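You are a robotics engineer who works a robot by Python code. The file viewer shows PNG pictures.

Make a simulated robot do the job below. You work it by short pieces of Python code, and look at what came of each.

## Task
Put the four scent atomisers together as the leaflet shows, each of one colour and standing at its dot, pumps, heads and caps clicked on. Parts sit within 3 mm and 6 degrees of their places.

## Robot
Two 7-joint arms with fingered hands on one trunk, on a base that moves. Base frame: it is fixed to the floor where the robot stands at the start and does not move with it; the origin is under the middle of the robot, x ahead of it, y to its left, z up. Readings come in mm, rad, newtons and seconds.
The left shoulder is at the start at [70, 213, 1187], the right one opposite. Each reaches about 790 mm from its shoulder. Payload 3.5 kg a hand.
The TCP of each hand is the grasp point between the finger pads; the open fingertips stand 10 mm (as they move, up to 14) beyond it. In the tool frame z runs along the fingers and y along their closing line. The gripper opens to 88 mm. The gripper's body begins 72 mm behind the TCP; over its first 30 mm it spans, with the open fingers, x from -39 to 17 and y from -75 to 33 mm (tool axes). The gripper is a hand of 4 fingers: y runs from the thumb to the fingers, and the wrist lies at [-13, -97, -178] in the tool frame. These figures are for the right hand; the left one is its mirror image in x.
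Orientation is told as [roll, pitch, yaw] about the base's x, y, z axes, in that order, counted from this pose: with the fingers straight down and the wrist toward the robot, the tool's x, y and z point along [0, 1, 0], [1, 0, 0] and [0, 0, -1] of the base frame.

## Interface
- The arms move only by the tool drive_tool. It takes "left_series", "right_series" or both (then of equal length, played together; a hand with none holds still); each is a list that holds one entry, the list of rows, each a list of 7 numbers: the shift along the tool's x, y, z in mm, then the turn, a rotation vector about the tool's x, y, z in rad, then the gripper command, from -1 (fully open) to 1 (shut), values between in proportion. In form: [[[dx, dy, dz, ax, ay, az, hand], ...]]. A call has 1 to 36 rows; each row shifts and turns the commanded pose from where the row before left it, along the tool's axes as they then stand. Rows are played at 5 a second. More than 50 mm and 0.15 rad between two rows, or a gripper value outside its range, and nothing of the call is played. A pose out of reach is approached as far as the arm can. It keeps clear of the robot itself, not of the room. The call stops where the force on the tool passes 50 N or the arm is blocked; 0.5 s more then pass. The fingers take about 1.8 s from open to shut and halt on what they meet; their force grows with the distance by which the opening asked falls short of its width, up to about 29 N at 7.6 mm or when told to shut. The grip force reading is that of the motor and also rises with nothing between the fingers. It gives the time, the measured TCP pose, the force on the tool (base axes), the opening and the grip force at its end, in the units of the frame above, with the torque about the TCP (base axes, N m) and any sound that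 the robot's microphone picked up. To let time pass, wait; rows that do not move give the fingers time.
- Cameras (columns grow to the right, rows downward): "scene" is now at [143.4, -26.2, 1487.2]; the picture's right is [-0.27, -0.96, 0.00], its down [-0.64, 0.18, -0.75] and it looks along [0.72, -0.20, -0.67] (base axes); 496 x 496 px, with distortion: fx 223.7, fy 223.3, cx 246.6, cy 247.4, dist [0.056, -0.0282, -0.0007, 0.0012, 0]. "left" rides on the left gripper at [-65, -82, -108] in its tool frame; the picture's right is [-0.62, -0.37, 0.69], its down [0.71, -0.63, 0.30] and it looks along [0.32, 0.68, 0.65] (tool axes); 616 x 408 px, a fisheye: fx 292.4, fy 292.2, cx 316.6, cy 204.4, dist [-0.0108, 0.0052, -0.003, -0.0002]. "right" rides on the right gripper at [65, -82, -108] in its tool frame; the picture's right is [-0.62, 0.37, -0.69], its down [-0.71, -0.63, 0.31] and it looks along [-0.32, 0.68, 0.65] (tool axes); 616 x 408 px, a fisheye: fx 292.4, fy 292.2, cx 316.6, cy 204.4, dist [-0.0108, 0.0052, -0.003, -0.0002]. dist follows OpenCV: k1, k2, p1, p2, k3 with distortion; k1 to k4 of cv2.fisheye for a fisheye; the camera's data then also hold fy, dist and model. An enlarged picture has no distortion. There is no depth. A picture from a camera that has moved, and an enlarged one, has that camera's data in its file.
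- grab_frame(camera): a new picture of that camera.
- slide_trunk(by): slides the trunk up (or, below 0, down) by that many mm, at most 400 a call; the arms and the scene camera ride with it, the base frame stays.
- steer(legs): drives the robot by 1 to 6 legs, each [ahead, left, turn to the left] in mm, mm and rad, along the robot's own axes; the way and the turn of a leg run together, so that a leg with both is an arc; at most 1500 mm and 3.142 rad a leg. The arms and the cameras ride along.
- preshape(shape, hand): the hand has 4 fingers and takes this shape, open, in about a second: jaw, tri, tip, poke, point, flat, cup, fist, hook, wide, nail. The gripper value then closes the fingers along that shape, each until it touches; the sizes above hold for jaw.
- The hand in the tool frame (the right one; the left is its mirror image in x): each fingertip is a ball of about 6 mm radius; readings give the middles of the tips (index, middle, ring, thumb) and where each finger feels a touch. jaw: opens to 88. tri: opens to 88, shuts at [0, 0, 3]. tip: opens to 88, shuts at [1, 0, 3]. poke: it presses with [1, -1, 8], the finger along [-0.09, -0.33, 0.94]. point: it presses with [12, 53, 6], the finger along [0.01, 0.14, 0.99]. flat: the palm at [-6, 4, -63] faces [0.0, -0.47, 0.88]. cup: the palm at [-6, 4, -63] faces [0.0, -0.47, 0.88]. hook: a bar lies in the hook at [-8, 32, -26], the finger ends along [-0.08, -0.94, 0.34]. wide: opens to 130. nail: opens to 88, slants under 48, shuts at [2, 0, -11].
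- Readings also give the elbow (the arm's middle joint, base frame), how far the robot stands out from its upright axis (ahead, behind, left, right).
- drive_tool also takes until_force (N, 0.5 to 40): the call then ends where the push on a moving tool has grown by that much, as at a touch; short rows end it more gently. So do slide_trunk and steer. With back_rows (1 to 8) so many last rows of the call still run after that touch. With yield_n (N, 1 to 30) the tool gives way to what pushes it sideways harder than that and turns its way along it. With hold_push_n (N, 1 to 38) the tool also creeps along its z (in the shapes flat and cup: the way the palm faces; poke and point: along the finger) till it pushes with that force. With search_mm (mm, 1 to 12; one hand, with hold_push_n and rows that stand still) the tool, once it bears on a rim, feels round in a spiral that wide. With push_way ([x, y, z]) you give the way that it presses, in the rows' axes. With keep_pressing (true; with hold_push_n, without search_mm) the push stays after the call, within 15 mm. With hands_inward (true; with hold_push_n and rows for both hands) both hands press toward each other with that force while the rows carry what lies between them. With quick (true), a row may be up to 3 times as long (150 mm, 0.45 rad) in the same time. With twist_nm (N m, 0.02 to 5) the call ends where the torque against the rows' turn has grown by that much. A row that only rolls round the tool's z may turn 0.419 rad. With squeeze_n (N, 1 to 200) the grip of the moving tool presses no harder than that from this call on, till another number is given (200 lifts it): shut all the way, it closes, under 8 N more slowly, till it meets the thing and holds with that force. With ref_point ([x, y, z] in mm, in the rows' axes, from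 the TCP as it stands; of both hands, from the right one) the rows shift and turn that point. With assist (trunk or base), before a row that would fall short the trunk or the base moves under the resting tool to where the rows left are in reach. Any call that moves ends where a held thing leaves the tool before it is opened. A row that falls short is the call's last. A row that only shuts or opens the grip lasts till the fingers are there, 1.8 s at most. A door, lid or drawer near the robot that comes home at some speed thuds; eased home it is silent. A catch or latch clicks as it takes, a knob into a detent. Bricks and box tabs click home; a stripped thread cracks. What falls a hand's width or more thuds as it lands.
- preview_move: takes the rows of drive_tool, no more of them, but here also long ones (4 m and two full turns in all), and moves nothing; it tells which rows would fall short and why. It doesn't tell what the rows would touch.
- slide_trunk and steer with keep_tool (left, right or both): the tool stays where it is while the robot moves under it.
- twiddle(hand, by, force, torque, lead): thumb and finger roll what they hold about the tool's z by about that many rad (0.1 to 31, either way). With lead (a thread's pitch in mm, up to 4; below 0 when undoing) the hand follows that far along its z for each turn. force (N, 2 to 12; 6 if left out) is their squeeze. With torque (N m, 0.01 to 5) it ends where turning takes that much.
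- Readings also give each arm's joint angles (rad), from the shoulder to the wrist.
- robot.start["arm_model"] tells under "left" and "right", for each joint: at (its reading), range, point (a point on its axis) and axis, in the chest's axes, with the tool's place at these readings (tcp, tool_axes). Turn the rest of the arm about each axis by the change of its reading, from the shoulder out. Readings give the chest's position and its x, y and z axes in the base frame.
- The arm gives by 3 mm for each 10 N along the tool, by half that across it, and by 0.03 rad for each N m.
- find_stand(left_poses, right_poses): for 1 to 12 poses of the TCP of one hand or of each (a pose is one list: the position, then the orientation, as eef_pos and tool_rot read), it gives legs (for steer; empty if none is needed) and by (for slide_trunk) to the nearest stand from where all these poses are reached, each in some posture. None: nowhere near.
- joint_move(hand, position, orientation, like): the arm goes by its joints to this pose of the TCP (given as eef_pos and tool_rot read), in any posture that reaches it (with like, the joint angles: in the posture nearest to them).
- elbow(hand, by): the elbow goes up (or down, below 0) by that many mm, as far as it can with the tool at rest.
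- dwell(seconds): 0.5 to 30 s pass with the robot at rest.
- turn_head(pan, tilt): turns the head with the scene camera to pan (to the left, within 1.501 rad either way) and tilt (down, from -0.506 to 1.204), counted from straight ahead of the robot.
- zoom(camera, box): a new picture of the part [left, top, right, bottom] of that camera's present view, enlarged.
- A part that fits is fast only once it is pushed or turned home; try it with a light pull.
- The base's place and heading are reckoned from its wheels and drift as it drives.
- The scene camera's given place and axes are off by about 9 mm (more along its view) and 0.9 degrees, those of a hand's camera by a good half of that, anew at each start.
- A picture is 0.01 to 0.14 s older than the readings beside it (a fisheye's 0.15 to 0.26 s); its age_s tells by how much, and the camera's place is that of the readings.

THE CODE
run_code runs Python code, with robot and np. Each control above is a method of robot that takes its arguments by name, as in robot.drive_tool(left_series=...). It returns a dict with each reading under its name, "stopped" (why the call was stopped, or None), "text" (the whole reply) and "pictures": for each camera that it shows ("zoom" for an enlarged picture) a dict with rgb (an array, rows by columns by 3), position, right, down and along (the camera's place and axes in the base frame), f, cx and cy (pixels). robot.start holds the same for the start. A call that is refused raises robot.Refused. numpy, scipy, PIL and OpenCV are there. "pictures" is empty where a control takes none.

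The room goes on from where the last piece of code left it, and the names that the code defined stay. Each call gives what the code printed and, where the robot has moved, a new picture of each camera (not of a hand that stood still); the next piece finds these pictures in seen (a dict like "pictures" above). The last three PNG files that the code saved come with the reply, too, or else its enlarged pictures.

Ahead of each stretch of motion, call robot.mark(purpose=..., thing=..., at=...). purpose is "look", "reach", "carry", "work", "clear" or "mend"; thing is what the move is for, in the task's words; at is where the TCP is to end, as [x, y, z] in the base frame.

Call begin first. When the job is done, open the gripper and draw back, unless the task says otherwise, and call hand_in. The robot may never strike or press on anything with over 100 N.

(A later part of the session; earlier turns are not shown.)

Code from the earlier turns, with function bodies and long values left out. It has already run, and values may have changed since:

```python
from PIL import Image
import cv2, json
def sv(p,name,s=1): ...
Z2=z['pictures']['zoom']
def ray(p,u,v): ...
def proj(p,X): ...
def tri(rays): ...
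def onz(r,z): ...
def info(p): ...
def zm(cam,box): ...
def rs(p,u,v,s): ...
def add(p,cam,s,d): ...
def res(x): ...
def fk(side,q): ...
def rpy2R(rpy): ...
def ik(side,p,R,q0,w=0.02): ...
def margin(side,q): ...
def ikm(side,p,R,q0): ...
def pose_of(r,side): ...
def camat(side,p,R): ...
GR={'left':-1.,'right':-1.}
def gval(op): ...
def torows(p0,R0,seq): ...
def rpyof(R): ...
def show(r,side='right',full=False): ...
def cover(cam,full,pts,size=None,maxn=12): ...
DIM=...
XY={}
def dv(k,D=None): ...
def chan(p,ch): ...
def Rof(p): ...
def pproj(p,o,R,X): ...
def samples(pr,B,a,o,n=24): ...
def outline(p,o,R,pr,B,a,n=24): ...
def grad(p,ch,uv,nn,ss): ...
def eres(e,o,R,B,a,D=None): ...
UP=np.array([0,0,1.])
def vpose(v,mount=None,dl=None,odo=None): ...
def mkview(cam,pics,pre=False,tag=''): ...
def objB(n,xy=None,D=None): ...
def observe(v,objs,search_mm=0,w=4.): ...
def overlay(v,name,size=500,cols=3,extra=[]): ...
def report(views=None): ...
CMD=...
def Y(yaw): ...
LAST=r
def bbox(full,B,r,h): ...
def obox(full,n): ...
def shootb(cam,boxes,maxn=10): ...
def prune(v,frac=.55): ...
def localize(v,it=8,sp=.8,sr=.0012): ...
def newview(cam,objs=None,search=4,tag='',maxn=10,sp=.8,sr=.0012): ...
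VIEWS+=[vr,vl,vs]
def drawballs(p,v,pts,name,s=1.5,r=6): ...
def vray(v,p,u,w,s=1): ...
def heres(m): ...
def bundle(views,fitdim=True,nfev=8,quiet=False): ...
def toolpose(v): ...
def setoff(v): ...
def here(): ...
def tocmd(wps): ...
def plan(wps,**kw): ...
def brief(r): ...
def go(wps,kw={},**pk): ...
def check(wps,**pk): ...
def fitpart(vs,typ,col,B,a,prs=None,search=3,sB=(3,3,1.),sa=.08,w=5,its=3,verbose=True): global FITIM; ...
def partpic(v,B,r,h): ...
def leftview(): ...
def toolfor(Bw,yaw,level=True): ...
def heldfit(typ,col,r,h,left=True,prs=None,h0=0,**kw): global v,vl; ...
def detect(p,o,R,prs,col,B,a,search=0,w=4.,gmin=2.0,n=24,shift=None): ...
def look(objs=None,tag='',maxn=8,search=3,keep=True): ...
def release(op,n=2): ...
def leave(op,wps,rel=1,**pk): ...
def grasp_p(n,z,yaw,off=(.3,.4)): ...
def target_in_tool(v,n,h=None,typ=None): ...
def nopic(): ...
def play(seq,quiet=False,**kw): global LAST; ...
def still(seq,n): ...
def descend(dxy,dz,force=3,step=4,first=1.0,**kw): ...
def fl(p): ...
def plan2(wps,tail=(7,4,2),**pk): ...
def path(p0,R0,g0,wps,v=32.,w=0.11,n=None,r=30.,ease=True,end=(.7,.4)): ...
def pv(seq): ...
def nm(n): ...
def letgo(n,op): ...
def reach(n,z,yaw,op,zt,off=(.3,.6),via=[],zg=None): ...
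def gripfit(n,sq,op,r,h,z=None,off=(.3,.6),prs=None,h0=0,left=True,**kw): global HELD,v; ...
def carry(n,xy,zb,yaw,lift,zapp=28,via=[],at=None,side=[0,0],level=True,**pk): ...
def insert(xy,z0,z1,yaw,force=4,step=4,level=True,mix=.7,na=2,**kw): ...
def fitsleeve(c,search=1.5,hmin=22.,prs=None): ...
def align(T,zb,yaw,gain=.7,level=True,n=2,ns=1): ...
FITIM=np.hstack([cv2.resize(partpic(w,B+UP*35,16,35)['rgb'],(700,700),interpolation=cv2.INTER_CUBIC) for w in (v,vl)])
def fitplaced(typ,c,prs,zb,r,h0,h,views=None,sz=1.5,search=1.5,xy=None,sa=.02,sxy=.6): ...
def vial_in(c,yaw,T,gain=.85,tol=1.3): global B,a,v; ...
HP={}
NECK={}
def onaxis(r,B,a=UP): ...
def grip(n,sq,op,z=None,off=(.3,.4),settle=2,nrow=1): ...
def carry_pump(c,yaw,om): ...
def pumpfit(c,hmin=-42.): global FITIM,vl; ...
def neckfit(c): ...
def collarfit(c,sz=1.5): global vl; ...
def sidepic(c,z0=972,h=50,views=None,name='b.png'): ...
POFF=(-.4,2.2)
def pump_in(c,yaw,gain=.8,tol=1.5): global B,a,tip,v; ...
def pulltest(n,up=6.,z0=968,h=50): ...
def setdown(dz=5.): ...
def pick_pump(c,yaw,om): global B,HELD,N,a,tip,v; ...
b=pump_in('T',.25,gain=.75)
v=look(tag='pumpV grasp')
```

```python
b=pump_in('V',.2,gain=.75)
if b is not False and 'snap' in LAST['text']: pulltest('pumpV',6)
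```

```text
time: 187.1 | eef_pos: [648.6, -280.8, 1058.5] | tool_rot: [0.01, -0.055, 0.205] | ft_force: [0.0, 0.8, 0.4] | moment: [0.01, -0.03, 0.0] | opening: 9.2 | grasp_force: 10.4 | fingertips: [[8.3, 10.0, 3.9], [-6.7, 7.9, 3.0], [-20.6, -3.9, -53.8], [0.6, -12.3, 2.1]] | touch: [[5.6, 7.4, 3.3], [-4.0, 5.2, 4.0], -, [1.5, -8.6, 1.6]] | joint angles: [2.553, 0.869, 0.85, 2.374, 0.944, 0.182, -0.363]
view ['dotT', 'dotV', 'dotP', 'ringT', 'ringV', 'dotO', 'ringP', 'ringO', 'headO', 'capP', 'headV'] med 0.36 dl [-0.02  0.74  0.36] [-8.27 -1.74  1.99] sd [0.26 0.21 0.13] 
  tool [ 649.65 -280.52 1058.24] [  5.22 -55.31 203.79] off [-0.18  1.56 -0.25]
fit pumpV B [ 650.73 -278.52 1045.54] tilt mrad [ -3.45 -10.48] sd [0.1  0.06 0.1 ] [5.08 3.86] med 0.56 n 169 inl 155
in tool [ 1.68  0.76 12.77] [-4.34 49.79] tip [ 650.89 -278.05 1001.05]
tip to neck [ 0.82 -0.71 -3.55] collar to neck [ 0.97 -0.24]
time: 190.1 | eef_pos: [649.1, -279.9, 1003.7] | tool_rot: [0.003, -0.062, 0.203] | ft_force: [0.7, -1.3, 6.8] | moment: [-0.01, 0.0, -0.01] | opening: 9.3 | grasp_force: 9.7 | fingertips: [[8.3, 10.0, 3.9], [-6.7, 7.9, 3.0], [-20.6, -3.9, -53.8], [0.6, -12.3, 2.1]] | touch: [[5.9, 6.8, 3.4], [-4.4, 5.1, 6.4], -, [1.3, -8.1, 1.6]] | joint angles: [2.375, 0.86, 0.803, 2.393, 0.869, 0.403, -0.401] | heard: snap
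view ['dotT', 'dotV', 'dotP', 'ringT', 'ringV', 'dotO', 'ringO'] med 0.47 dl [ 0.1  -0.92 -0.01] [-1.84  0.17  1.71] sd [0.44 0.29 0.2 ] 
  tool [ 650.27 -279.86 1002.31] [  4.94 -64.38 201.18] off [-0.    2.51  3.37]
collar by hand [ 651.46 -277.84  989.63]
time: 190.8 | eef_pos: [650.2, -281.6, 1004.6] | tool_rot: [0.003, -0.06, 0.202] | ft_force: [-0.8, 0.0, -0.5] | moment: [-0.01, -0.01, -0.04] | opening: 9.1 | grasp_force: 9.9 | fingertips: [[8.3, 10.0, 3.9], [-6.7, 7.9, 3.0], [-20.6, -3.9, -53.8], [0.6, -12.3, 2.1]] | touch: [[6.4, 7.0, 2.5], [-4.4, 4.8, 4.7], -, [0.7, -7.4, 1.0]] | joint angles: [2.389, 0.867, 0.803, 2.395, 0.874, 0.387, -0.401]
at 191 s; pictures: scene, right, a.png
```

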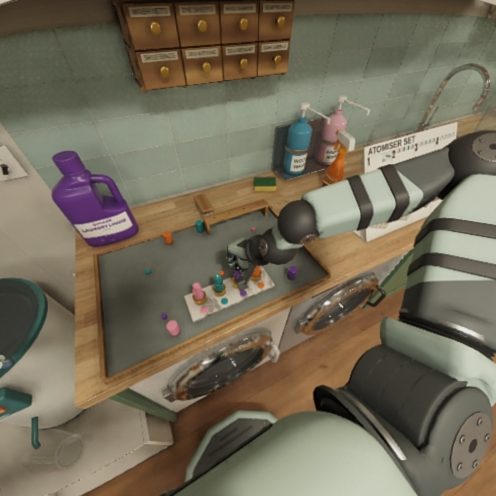

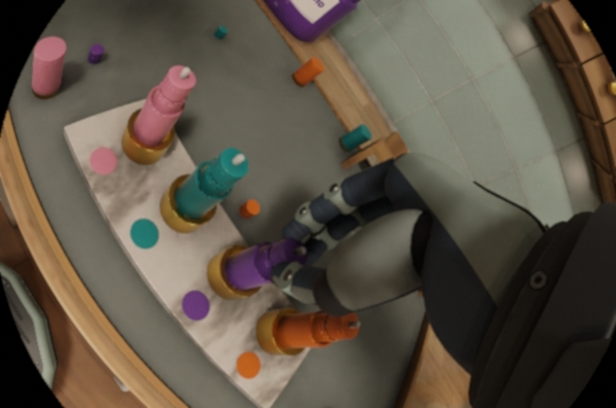

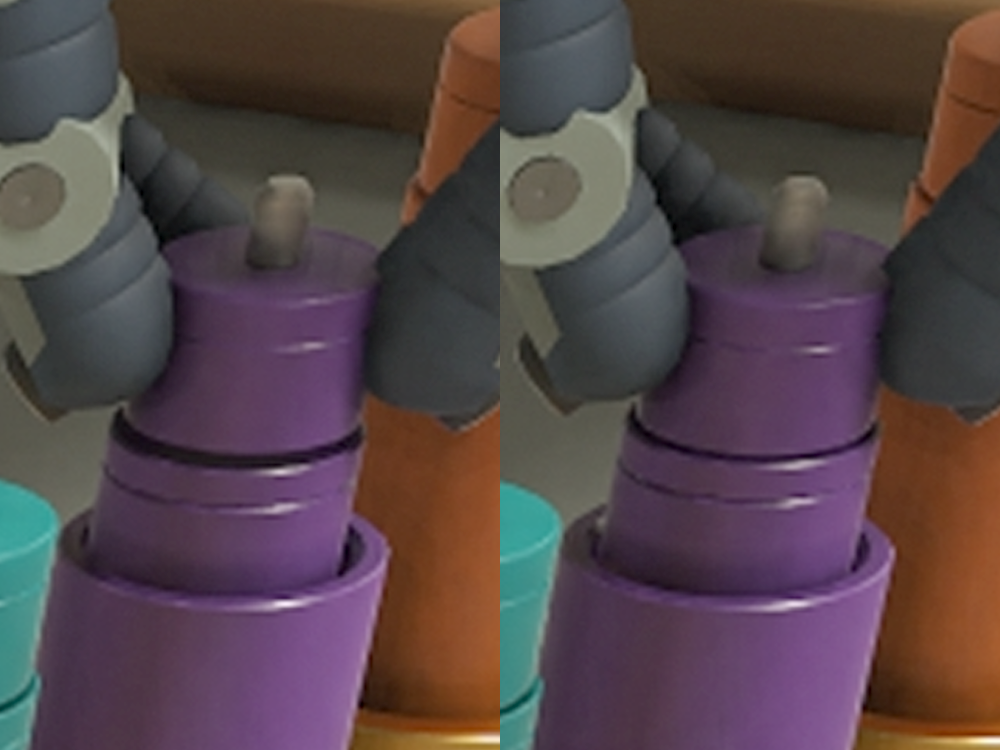

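```python
pulltest('pumpV',3.5)
```

```text
time: 191.6 | eef_pos: [649.3, -281.4, 1007.2] | tool_rot: [0.005, -0.06, 0.202] | ft_force: [-0.3, 0.1, -0.4] | moment: [0.0, 0.01, 0.0] | opening: 7.9 | grasp_force: 9.8 | fingertips: [[8.3, 10.0, 3.9], [-8.0, 7.7, 3.5], [-20.6, -3.9, -53.8], [0.4, -12.9, 2.7]] | touch: [[6.2, 7.4, 4.1], [-3.9, 5.0, 5.3], -, [1.7, -9.3, 3.0]] | joint angles: [2.4, 0.871, 0.805, 2.396, 0.88, 0.375, -0.401]
at 192 s; pictures: scene, right, a.png
```

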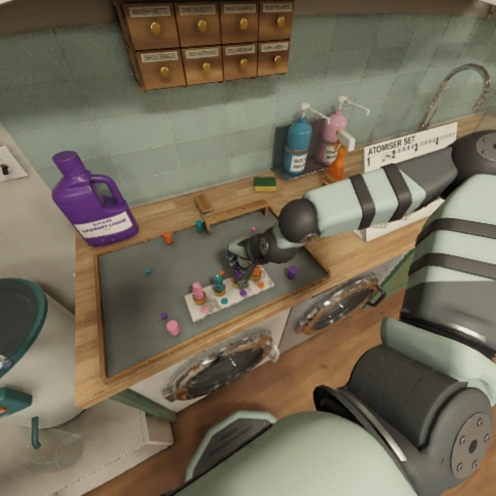

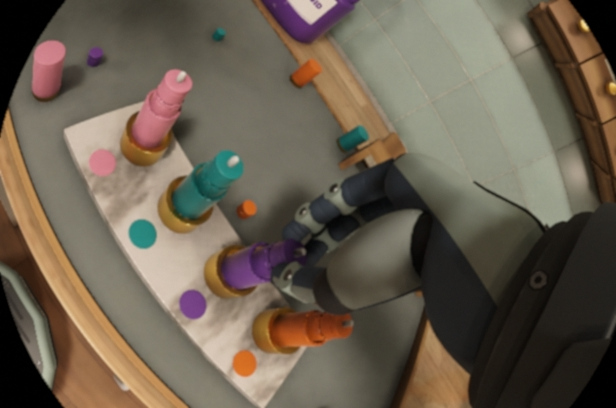

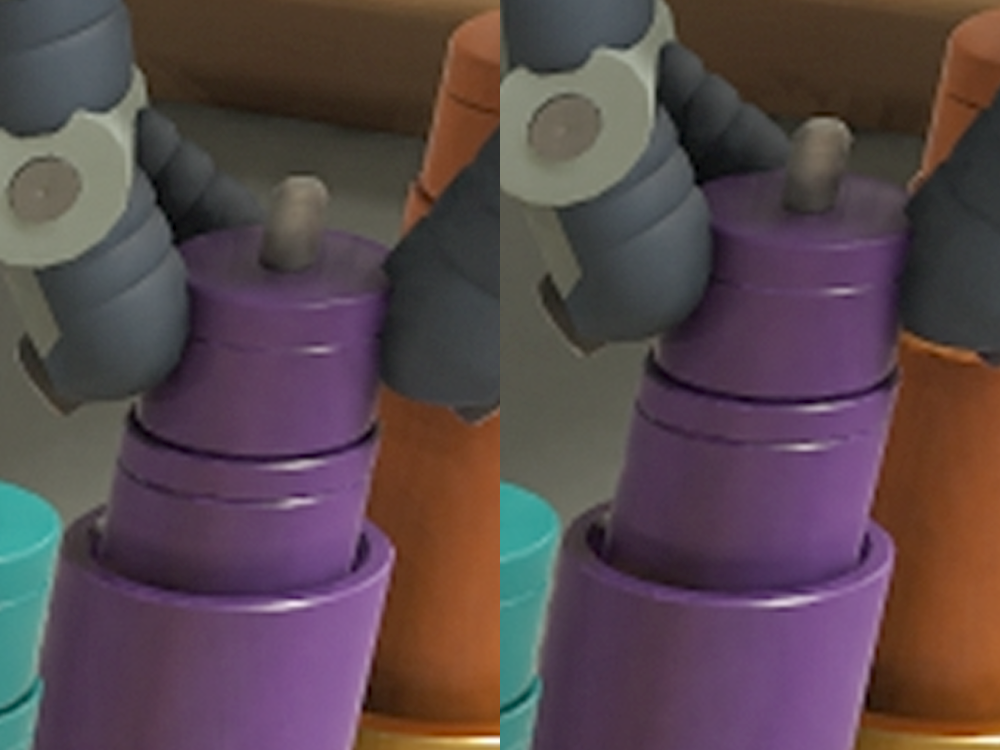

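```python
setdown(5.5); letgo('pumpV',27)
v=look(tag='free',maxn=6,keep=False); vl=leftview(); vs=newview('scene',search=2,maxn=5)
def cropw(w,p,C,half,size=300,gam=.7):
    o,R=vpose(w); d=(C-o); rng=np.linalg.norm(d); d=d/rng; ex=np.cross(d,UP); ex/=np.linalg.norm(ex); ey=np.cross(d,ex)
    g=(np.arange(size)-size/2+.5)/size*2*half; X=C+g[None,:,None]*ex+g[:,None,None]*ey
    uv,_=pproj(p,o,R,X.reshape(-1,3)); uv=uv.reshape(size,size,2).astype(np.float32)
    im=(255*(cv2.remap(p['rgb'],uv[...,0],uv[...,1],cv2.INTER_CUBIC)/255.)**gam).astype(np.uint8)
    cv2.putText(im,'from az %.0f el %.0f'%(np.degrees(np.arctan2(-d[1],-d[0])),np.degrees(np.arcsin(-d[2]))),(4,14),0,.45,(255,255,255),1); return im
rows=[]
for c in 'PTVO':
    n='head'+c; C=objB(n)+UP*6; cand=[]
    for w in VIEWS:
        if n in w['obs']:
            p=w['obs'][n][0]['pic']; o,R=vpose(w); sc=p['f']/((C-o)@R)[2]; d=o-C; cand.append((sc*np.hypot(*d[:2])/np.linalg.norm(d),np.degrees(np.arctan2(d[1],d[0]))%360,w,p))
    cand.sort(key=lambda x:-x[0]); sel=[]
    for x in cand:
        if all(abs(x[1]-y[1])>22 for y in sel): sel.append(x)
    sel=sorted(sel[:4],key=lambda x:x[1])
    ims=[cropw(vl,partpic(vl,objB(n),8,12),C,11)]+[cropw(w,p,C,11) for _,_,w,p in sel]
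    while len(ims)<5: ims.append(np.zeros_like(ims[0]))
    rows.append(np.hstack(ims))
Image.fromarray(np.vstack(rows)).save('a.png')
```

```text
time: 192.3 | eef_pos: [648.9, -281.0, 1004.5] | tool_rot: [0.003, -0.06, 0.202] | ft_force: [-0.3, 0.3, 1.0] | moment: [0.03, 0.01, 0.0] | opening: 7.9 | grasp_force: 10.1 | fingertips: [[8.3, 10.0, 3.9], [-8.0, 7.7, 3.5], [-20.6, -3.9, -53.8], [0.4, -12.9, 2.7]] | touch: [[6.5, 7.4, 3.1], [-3.3, 4.9, 6.0], -, [0.4, -9.2, 2.6]] | joint angles: [2.386, 0.867, 0.799, 2.395, 0.871, 0.391, -0.405]
view ['dotT', 'dotV', 'dotP', 'ringT', 'ringV', 'dotO', 'ringO'] med 0.52 dl [ 0.32 -0.45 -0.96] [-1.35  0.05 -0.78] sd [0.44 0.29 0.2 ] 
  tool [ 650.17 -281.44 1002.53] [  3.87 -60.84 201.48] off [-0.1   0.92 -0.42]
at 194 s; pictures: scene, right, a.png
```

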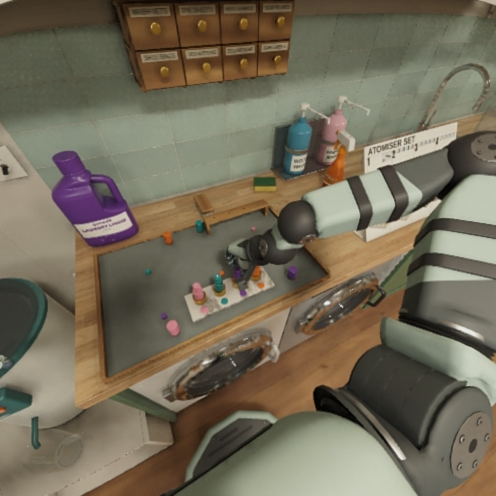

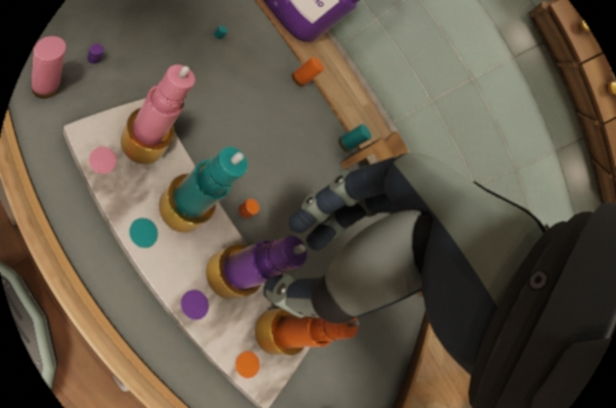

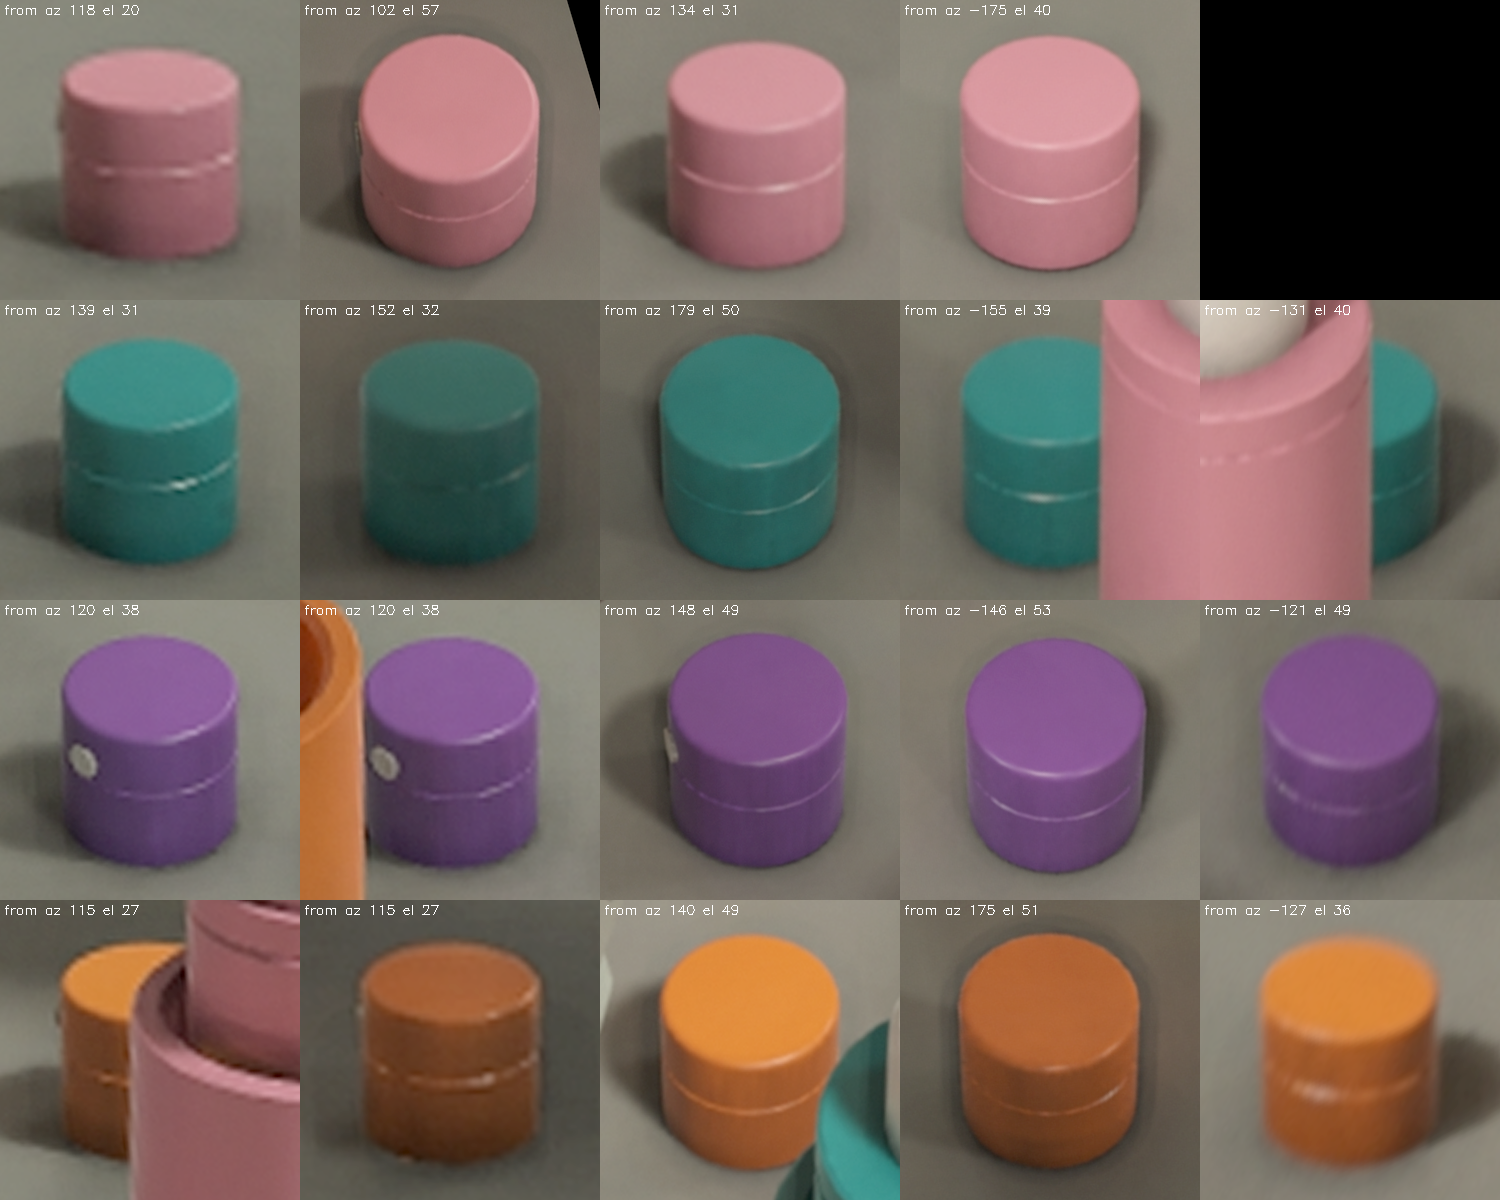

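```python
w=VIEWS[0]
print('plate far edge',onz(vray(w,Z2,78,452,2),930),onz(vray(w,Z2,833,324,2),930), XY['headO'])
OM=np.array([.5,1.8,-.8]); HOFF=(-.2,2.0)
reach('headO',940,1.15,27,1040,off=HOFF,zg=1035)
v=look(tag='headO hover'); print('in tool',target_in_tool(v,'headO'))
vl=leftview(); vs=newview('scene',search=2,maxn=5)
sv(partpic(vl,objB('headO'),40,120),'a.png',1.4); sv(partpic(vs,objB('headO'),40,100),'b.png',1.6)
```

```text
plate far edge [ 683.5  -131.25  930.  ] [ 677.78 -370.18  930.  ] [ 706.5  -251.66]
time: 198.0 | eef_pos: [704.5, -252.0, 940.4] | tool_rot: [0.008, 0.002, 1.148] | ft_force: [0.8, -1.0, 0.6] | moment: [-0.01, 0.02, 0.01] | opening: 25.4 | grasp_force: 0.1 | fingertips: [[8.3, 19.3, 3.4], [-8.8, 20.1, 2.6], [-20.7, -5.6, -45.9], [0.4, -20.5, 3.0]] | joint angles: [2.037, 0.801, 0.799, 1.824, 0.422, -0.288, -1.6]
view ['dotV', 'dotO', 'ringV', 'ringO', 'dotT', 'ringT', 'dotP'] med 0.44 dl [ 0.78 -2.1   0.35] [-0.17 -1.17 -0.06] sd [0.29 0.14 0.11] 
  tool [ 704.9  -254.73  940.29] [   6.69    2.3  1146.03] off [-0.1   0.47 -0.51]
in tool [-0.19  3.46 -0.01]
at 198 s; pictures: scene, right, a.png, b.png
```

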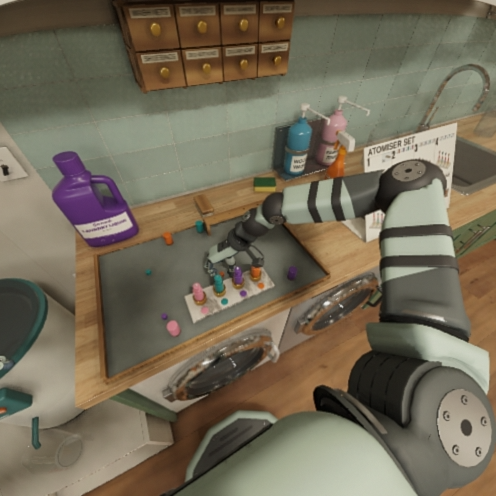

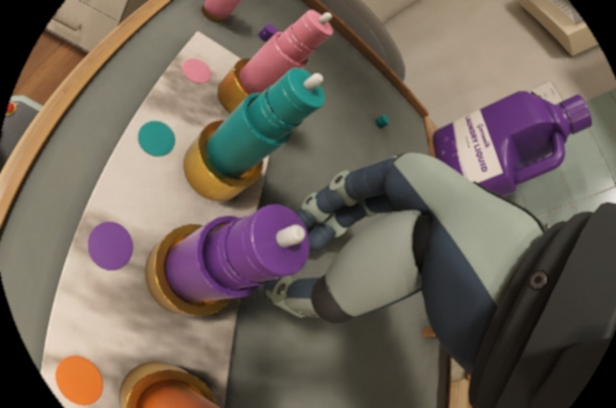

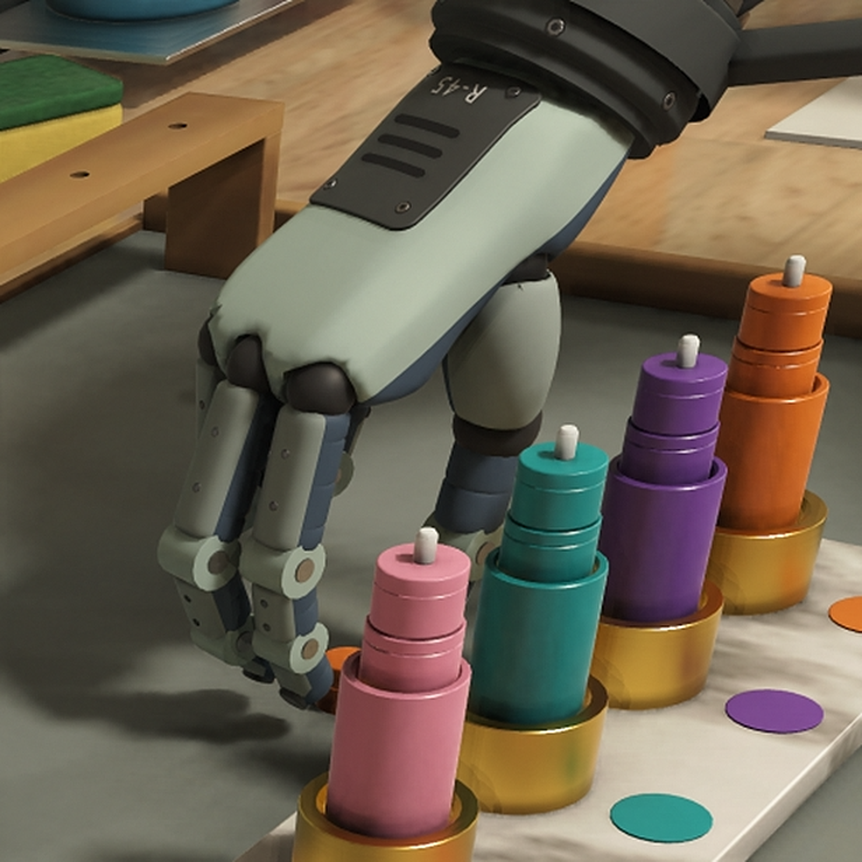

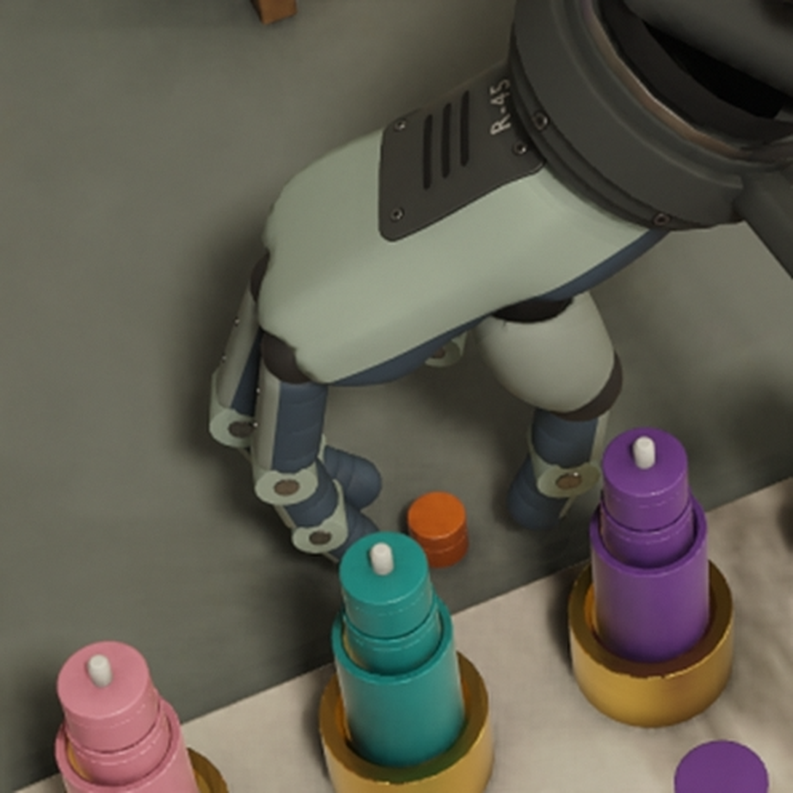

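```python
HOFF=(-.2,2.4)
grip('headO',8,21,z=932.3,off=HOFF,nrow=3,settle=3)
v=look(tag='headO held'); vl=leftview(); vs=newview('scene',search=2,maxn=5)
sv(partpic(vs,objB('headO'),10,20),'b.png',1.6)
```

```text
time: 200.3 | eef_pos: [704.6, -252.3, 932.6] | tool_rot: [0.008, 0.002, 1.146] | ft_force: [-0.2, -0.8, 0.8] | mean force: [-0.52, -0.12, 1.35] | moment: [0.0, -0.05, -0.01] | opening: 6.3 | grasp_force: 8.0 | fingertips: [[7.4, 6.8, 3.7], [-8.0, 9.9, 2.7], [-22.1, -5.9, -49.2], [-0.5, -9.0, 2.8]] | touch: [[4.2, 6.6, 3.5], [-5.6, 7.1, 3.8], -, [0.4, -4.9, 2.7]] | joint angles: [2.016, 0.794, 0.794, 1.815, 0.407, -0.276, -1.606]
view ['dotV', 'ringV', 'dotT', 'ringT', 'dotP', 'headV'] med 0.52 dl [ 0.73 -1.    0.12] [-0.48 -1.16  0.23] sd [0.25 0.08 0.16] 
  tool [ 704.84 -252.89  931.54] [   6.3     0.34 1146.75] off [-0.59  1.35 -1.27]
at 200 s; pictures: scene, right, b.png
```

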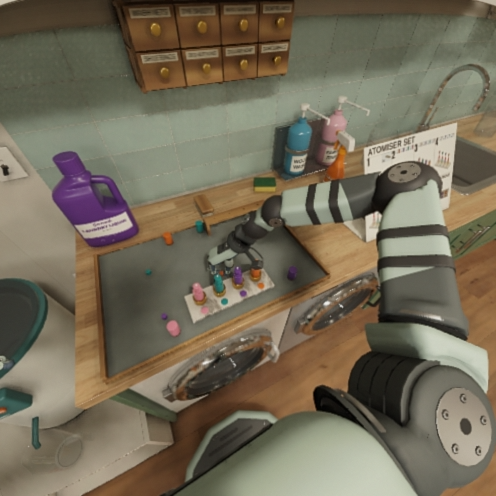

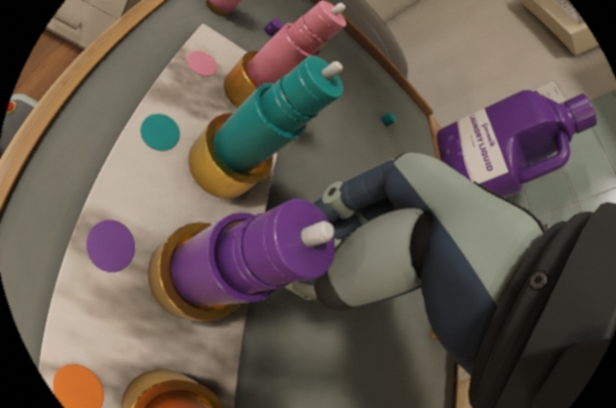

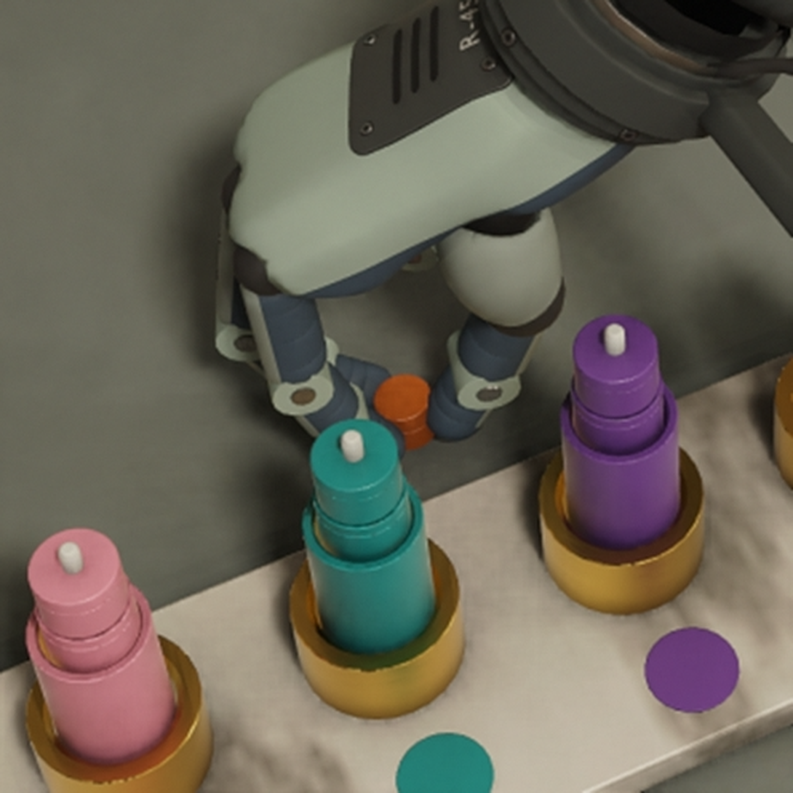

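```python
CPR=[('far','pump_h',None,'pump_r','c'),('side',1.,'pump_h','pump_r','c')]
STEM={}
def stemfit(c,views,show=False):
    B=np.r_[NECK[c][:2],990.2]; vs_=[(w,partpic(w,B-UP*3,10,24)) for w in views]
    B,a=fitpart(vs_,'pump',c,B,UP,prs=CPR,search=1.5,sB=(1,1,.5),sa=.01,verbose=show); STEM[c]=B+a*17.5; return STEM[c]
ims=[]
for c in 'PTVO':
    print(c,stemfit(c,(vl,vs),True)); ims.append(cv2.resize(FITIM,(800,400)))
Image.fromarray(np.vstack([np.hstack(ims[:2]),np.hstack(ims[2:])])).save('b.png')
pt,Rt=toolpose(v); HELD=dict(B=np.array([-.3,2.,pt[2]-DIM['mat']]),a=np.array([0,0,-1.]))
OM=np.array([.5,2.,-1.2])
carry('headO',STEM['O'][:2],STEM['O'][2]+5,.25,108,zapp=17,at=11)
v=look(tag='headO over',maxn=7); B,a=heldfit('head','O',7,13,sB=(2,2,1.5))
```

```text
fit pumpP B [ 653.79 -167.01  990.16] tilt mrad [-0.18 -0.4 ] sd [0.12 0.13 0.13] [9.46 9.56] med 0.65 n 124 inl 121
P [ 653.79 -167.02 1007.66]
fit pumpT B [ 652.53 -223.11  990.11] tilt mrad [ 0.05 -0.73] sd [0.12 0.15 0.13] [9.46 9.62] med 0.47 n 118 inl 112
T [ 652.53 -223.13 1007.61]
fit pumpV B [ 651.8  -278.88  990.05] tilt mrad [-1.24  1.11] sd [0.12 0.15 0.14] [9.45 9.58] med 0.41 n 123 inl 118
V [ 651.78 -278.86 1007.55]
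fit pumpO B [ 651.23 -333.93  990.  ] tilt mrad [-0.55 -0.29] sd [0.15 0.35 0.2 ] [9.58 9.81] med 0.62 n 71 inl 71
O [ 651.22 -333.94 1007.5 ]
time: 204.1 | eef_pos: [649.7, -335.3, 1024.5] | tool_rot: [0.001, -0.001, 0.253] | ft_force: [-0.1, -0.9, -0.4] | moment: [0.01, -0.02, -0.05] | opening: 6.3 | grasp_force: 7.8 | fingertips: [[7.0, 6.2, 2.7], [-6.9, 8.5, 3.0], [-20.4, -3.7, -56.0], [-0.5, -9.0, 2.8]] | touch: [[3.4, 4.6, 3.8], [-6.3, 5.8, 3.6], -, [0.0, -4.3, 1.7]] | joint angles: [2.534, 1.084, 0.744, 2.32, 0.925, 0.164, -0.689]
view ['dotV', 'dotO', 'dotT', 'ringV', 'ringO', 'ringT', 'dotP', 'ringP'] med 0.40 dl [-0.02 -0.01  0.5 ] [-6.61  0.06  1.59] sd [0.49 0.34 0.23] 
  tool [ 648.18 -334.87 1024.79] [ -4.59  -0.65 254.59] off [-0.53  1.27 -0.51]
fit headO B [ 651.09 -336.84 1014.04] tilt mrad [-12.31  33.77] sd [0.26 0.12 0.16] [33.23 16.9 ] med 0.33 n 79 inl 73
in tool [-2.6   2.31 10.77] [31.19 -2.75]
at 204 s; pictures: scene, right, b.png, a.png
```

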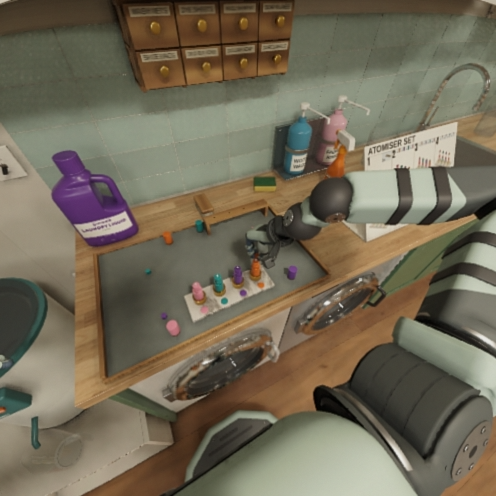

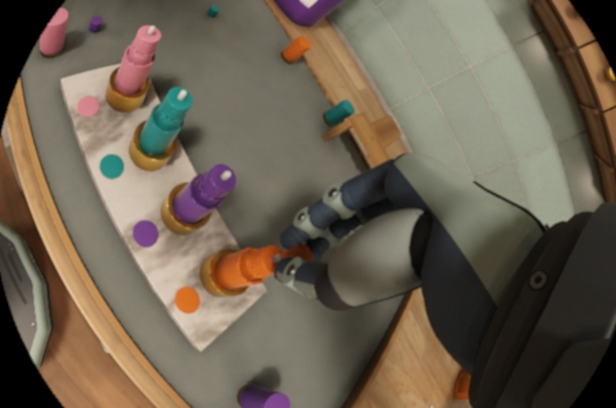

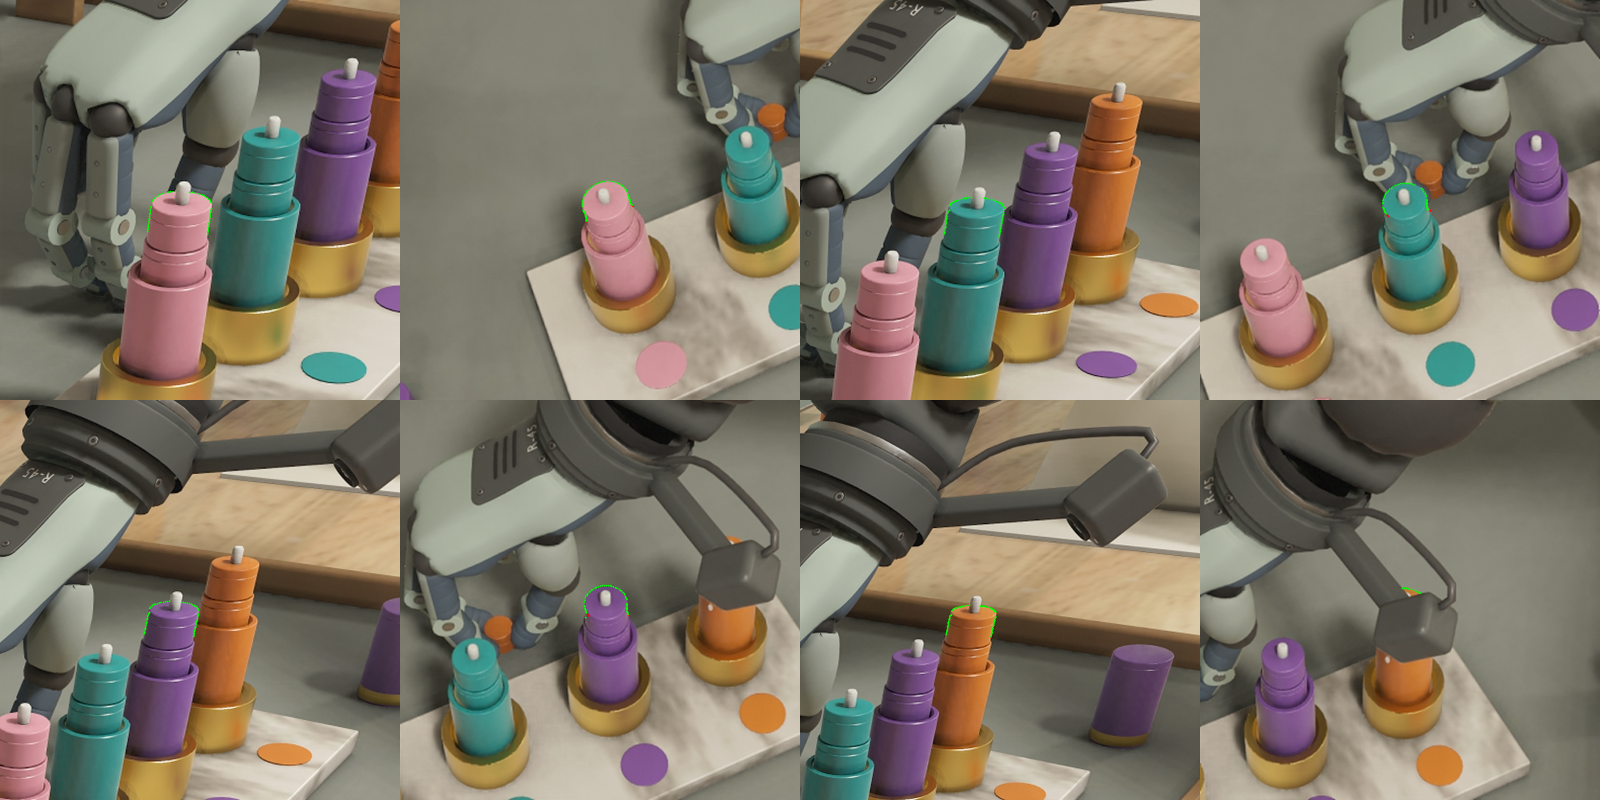

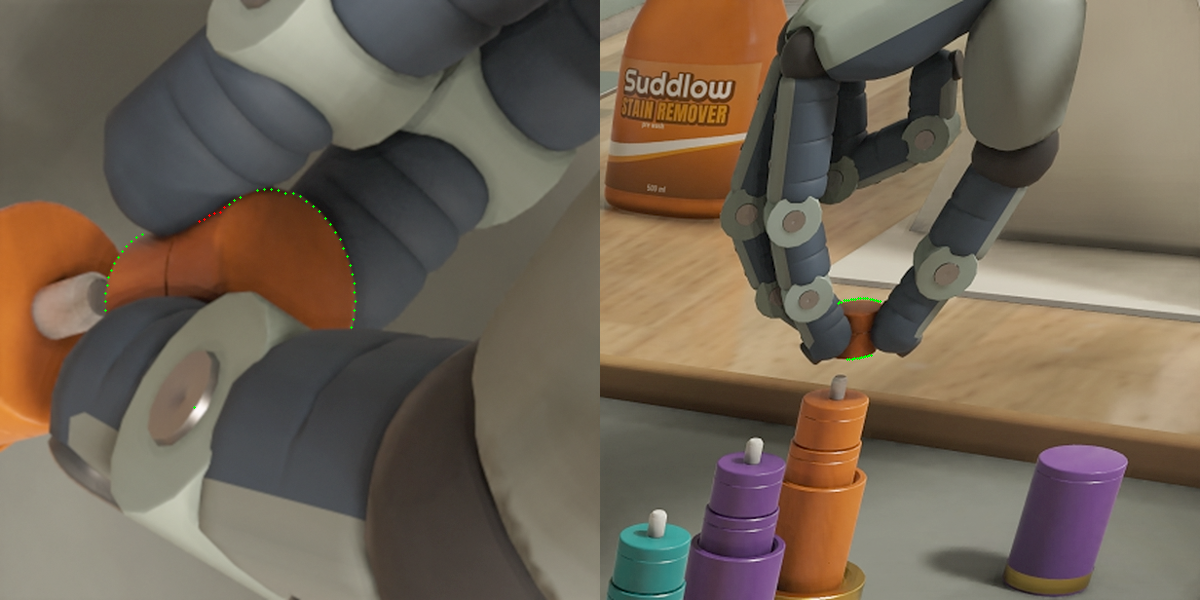

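```python
def headfit(c,scene=True):
    global vl,vs
    vl=leftview(); views=[v,vl]
    if scene:
        vs=newview('scene',search=2,maxn=4)
        if len(vs['obs'])>=4: views.append(vs)
    pt,Rt=toolpose(v); B=pt+Rt@HELD['B']; a=Rt@HELD['a']
    PP=[(w,partpic(w,B-UP*8,7,22)) for w in views]
    B,a=fitpart(PP,'head',c,B,a,search=1.5,sB=(1.5,1.5,1),sa=.05,w=3); im=FITIM.copy()
    HELD['B']=Rt.T@(B-pt); HELD['a']=Rt.T@a; print('in tool',HELD['B'],HELD['a'][:2]*1000)
    S=stemfit(c,views); Image.fromarray(np.vstack([im,FITIM])).resize((im.shape[1]*5//6,1000)).save('a.png'); print('stem',S,'to stem',S-B); return B,a,S
B,a,S=headfit('O')
HELD['a']=HELD['a']*[.6,.6,1]; HELD['a']/=np.linalg.norm(HELD['a'])
align(S,S[2]+2.5,.25,gain=.8)
v=look(tag='headO over2',maxn=6,keep=False); B,a,S=headfit('O')
```

```text
fit headO B [ 651.06 -336.84 1014.13] tilt mrad [-18.73  39.59] sd [0.23 0.12 0.16] [28.42 15.19] med 0.48 n 132 inl 124
in tool [-2.59  2.28 10.67] [38.45 -7.5 ]
stem [ 650.99 -333.59 1007.64] to stem [-0.07  3.24 -6.49]
time: 204.8 | eef_pos: [648.2, -332.3, 1021.0] | tool_rot: [0.026, 0.005, 0.247] | ft_force: [-0.4, -0.3, 0.3] | moment: [0.02, -0.04, -0.01] | opening: 5.9 | grasp_force: 8.3 | fingertips: [[7.0, 6.2, 2.7], [-6.9, 8.5, 3.0], [-20.4, -3.7, -56.0], [-0.5, -9.0, 2.8]] | touch: [[4.0, 5.4, 2.6], [-7.0, 6.1, 3.3], -, [-0.5, -5.7, 1.8]] | joint angles: [2.522, 1.084, 0.742, 2.314, 0.911, 0.157, -0.679]
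view ['dotV', 'dotO', 'dotT', 'ringV', 'ringO', 'ringT'] med 0.55 dl [ 0.67 -0.75  0.5 ] [-5.18 -2.37  2.92] sd [0.52 0.48 0.25] 
  tool [ 648.85 -333.51 1021.75] [ 21.86   4.83 249.  ] off [0.06 0.3  0.36]
fit headO B [ 651.84 -335.32 1010.66] tilt mrad [ 0.38 14.21] sd [0.28 0.13 0.22] [30.6  17.09] med 0.87 n 103 inl 85
in tool [-2.74  2.51 11.02] [35.53 -0.96]
stem [ 651.06 -333.58 1007.73] to stem [-0.78  1.74 -2.93]
at 205 s; pictures: scene, right, a.png
```

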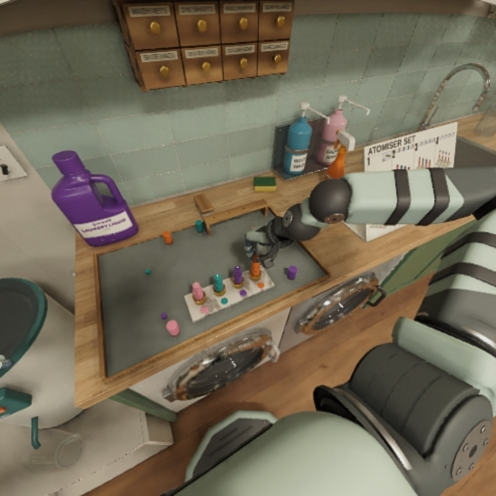

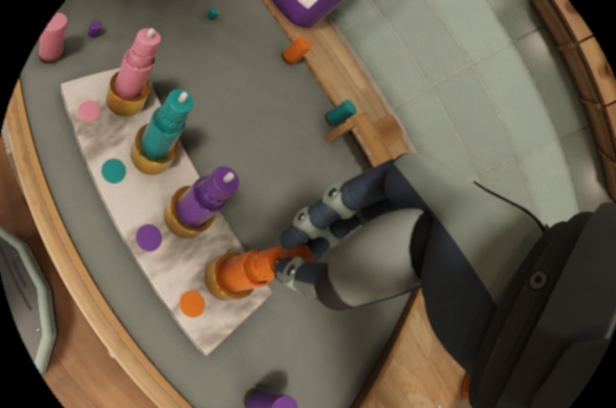

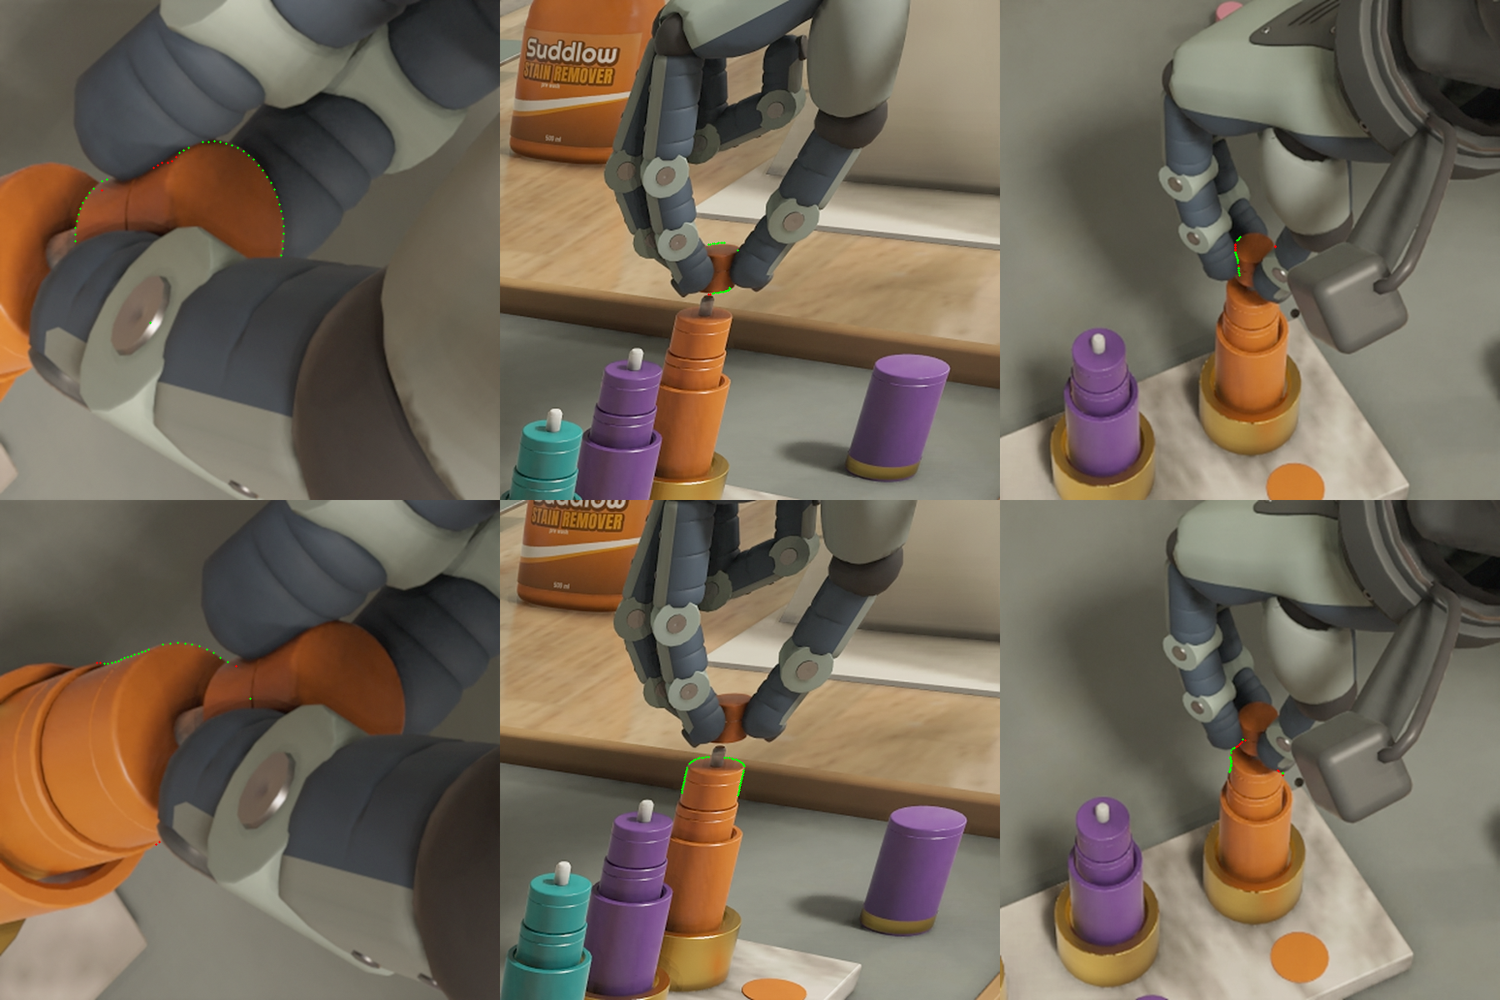

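```python
def nudge(dxy,dz=0.,n=1,ns=1):
    q,Q=CMD['right']; g=GR['right']; d=np.r_[dxy,dz]
    return play([(q+d*(i+1)/n,Q,g) for i in range(n)]+[(q+d,Q,g)]*ns)
nudge([-.6,1.3],-1.2)
v=look(tag='headO over3',maxn=8,keep=False); B,a,S=headfit('O',scene=False)
```

```text
time: 205.3 | eef_pos: [648.4, -329.7, 1019.3] | tool_rot: [0.026, 0.005, 0.245] | ft_force: [0.2, -0.2, 0.4] | moment: [0.01, 0.03, -0.01] | opening: 6.0 | grasp_force: 7.9 | fingertips: [[6.8, 5.9, 3.2], [-6.9, 8.5, 3.0], [-20.4, -3.7, -56.0], [-0.5, -9.9, 2.7]] | touch: [[4.2, 4.1, 2.5], [-5.5, 5.8, 3.3], -, [-0.2, -5.2, 2.2]] | joint angles: [2.517, 1.08, 0.742, 2.32, 0.908, 0.164, -0.674]
view ['dotV', 'dotO', 'dotT', 'ringV', 'ringO', 'ringT', 'dotP', 'ringP', 'capP', 'headV'] med 0.45 dl [ 0.22 -0.74 -0.15] [-2.19  0.86  0.26] sd [0.37 0.18 0.18] 
  tool [ 648.05 -331.47 1020.64] [ 25.55   2.91 245.43] off [-0.14  1.04  0.45]
fit headO B [ 650.99 -333.47 1009.48] tilt mrad [-14.56   6.58] sd [0.24 0.14 0.15] [31.29 17.72] med 0.60 n 81 inl 74
in tool [-2.94  2.4  11.08] [ 35.46 -15.44]
stem [ 650.67 -333.25 1007.72] to stem [-0.33  0.22 -1.76]
at 205 s; pictures: scene, a.png
```

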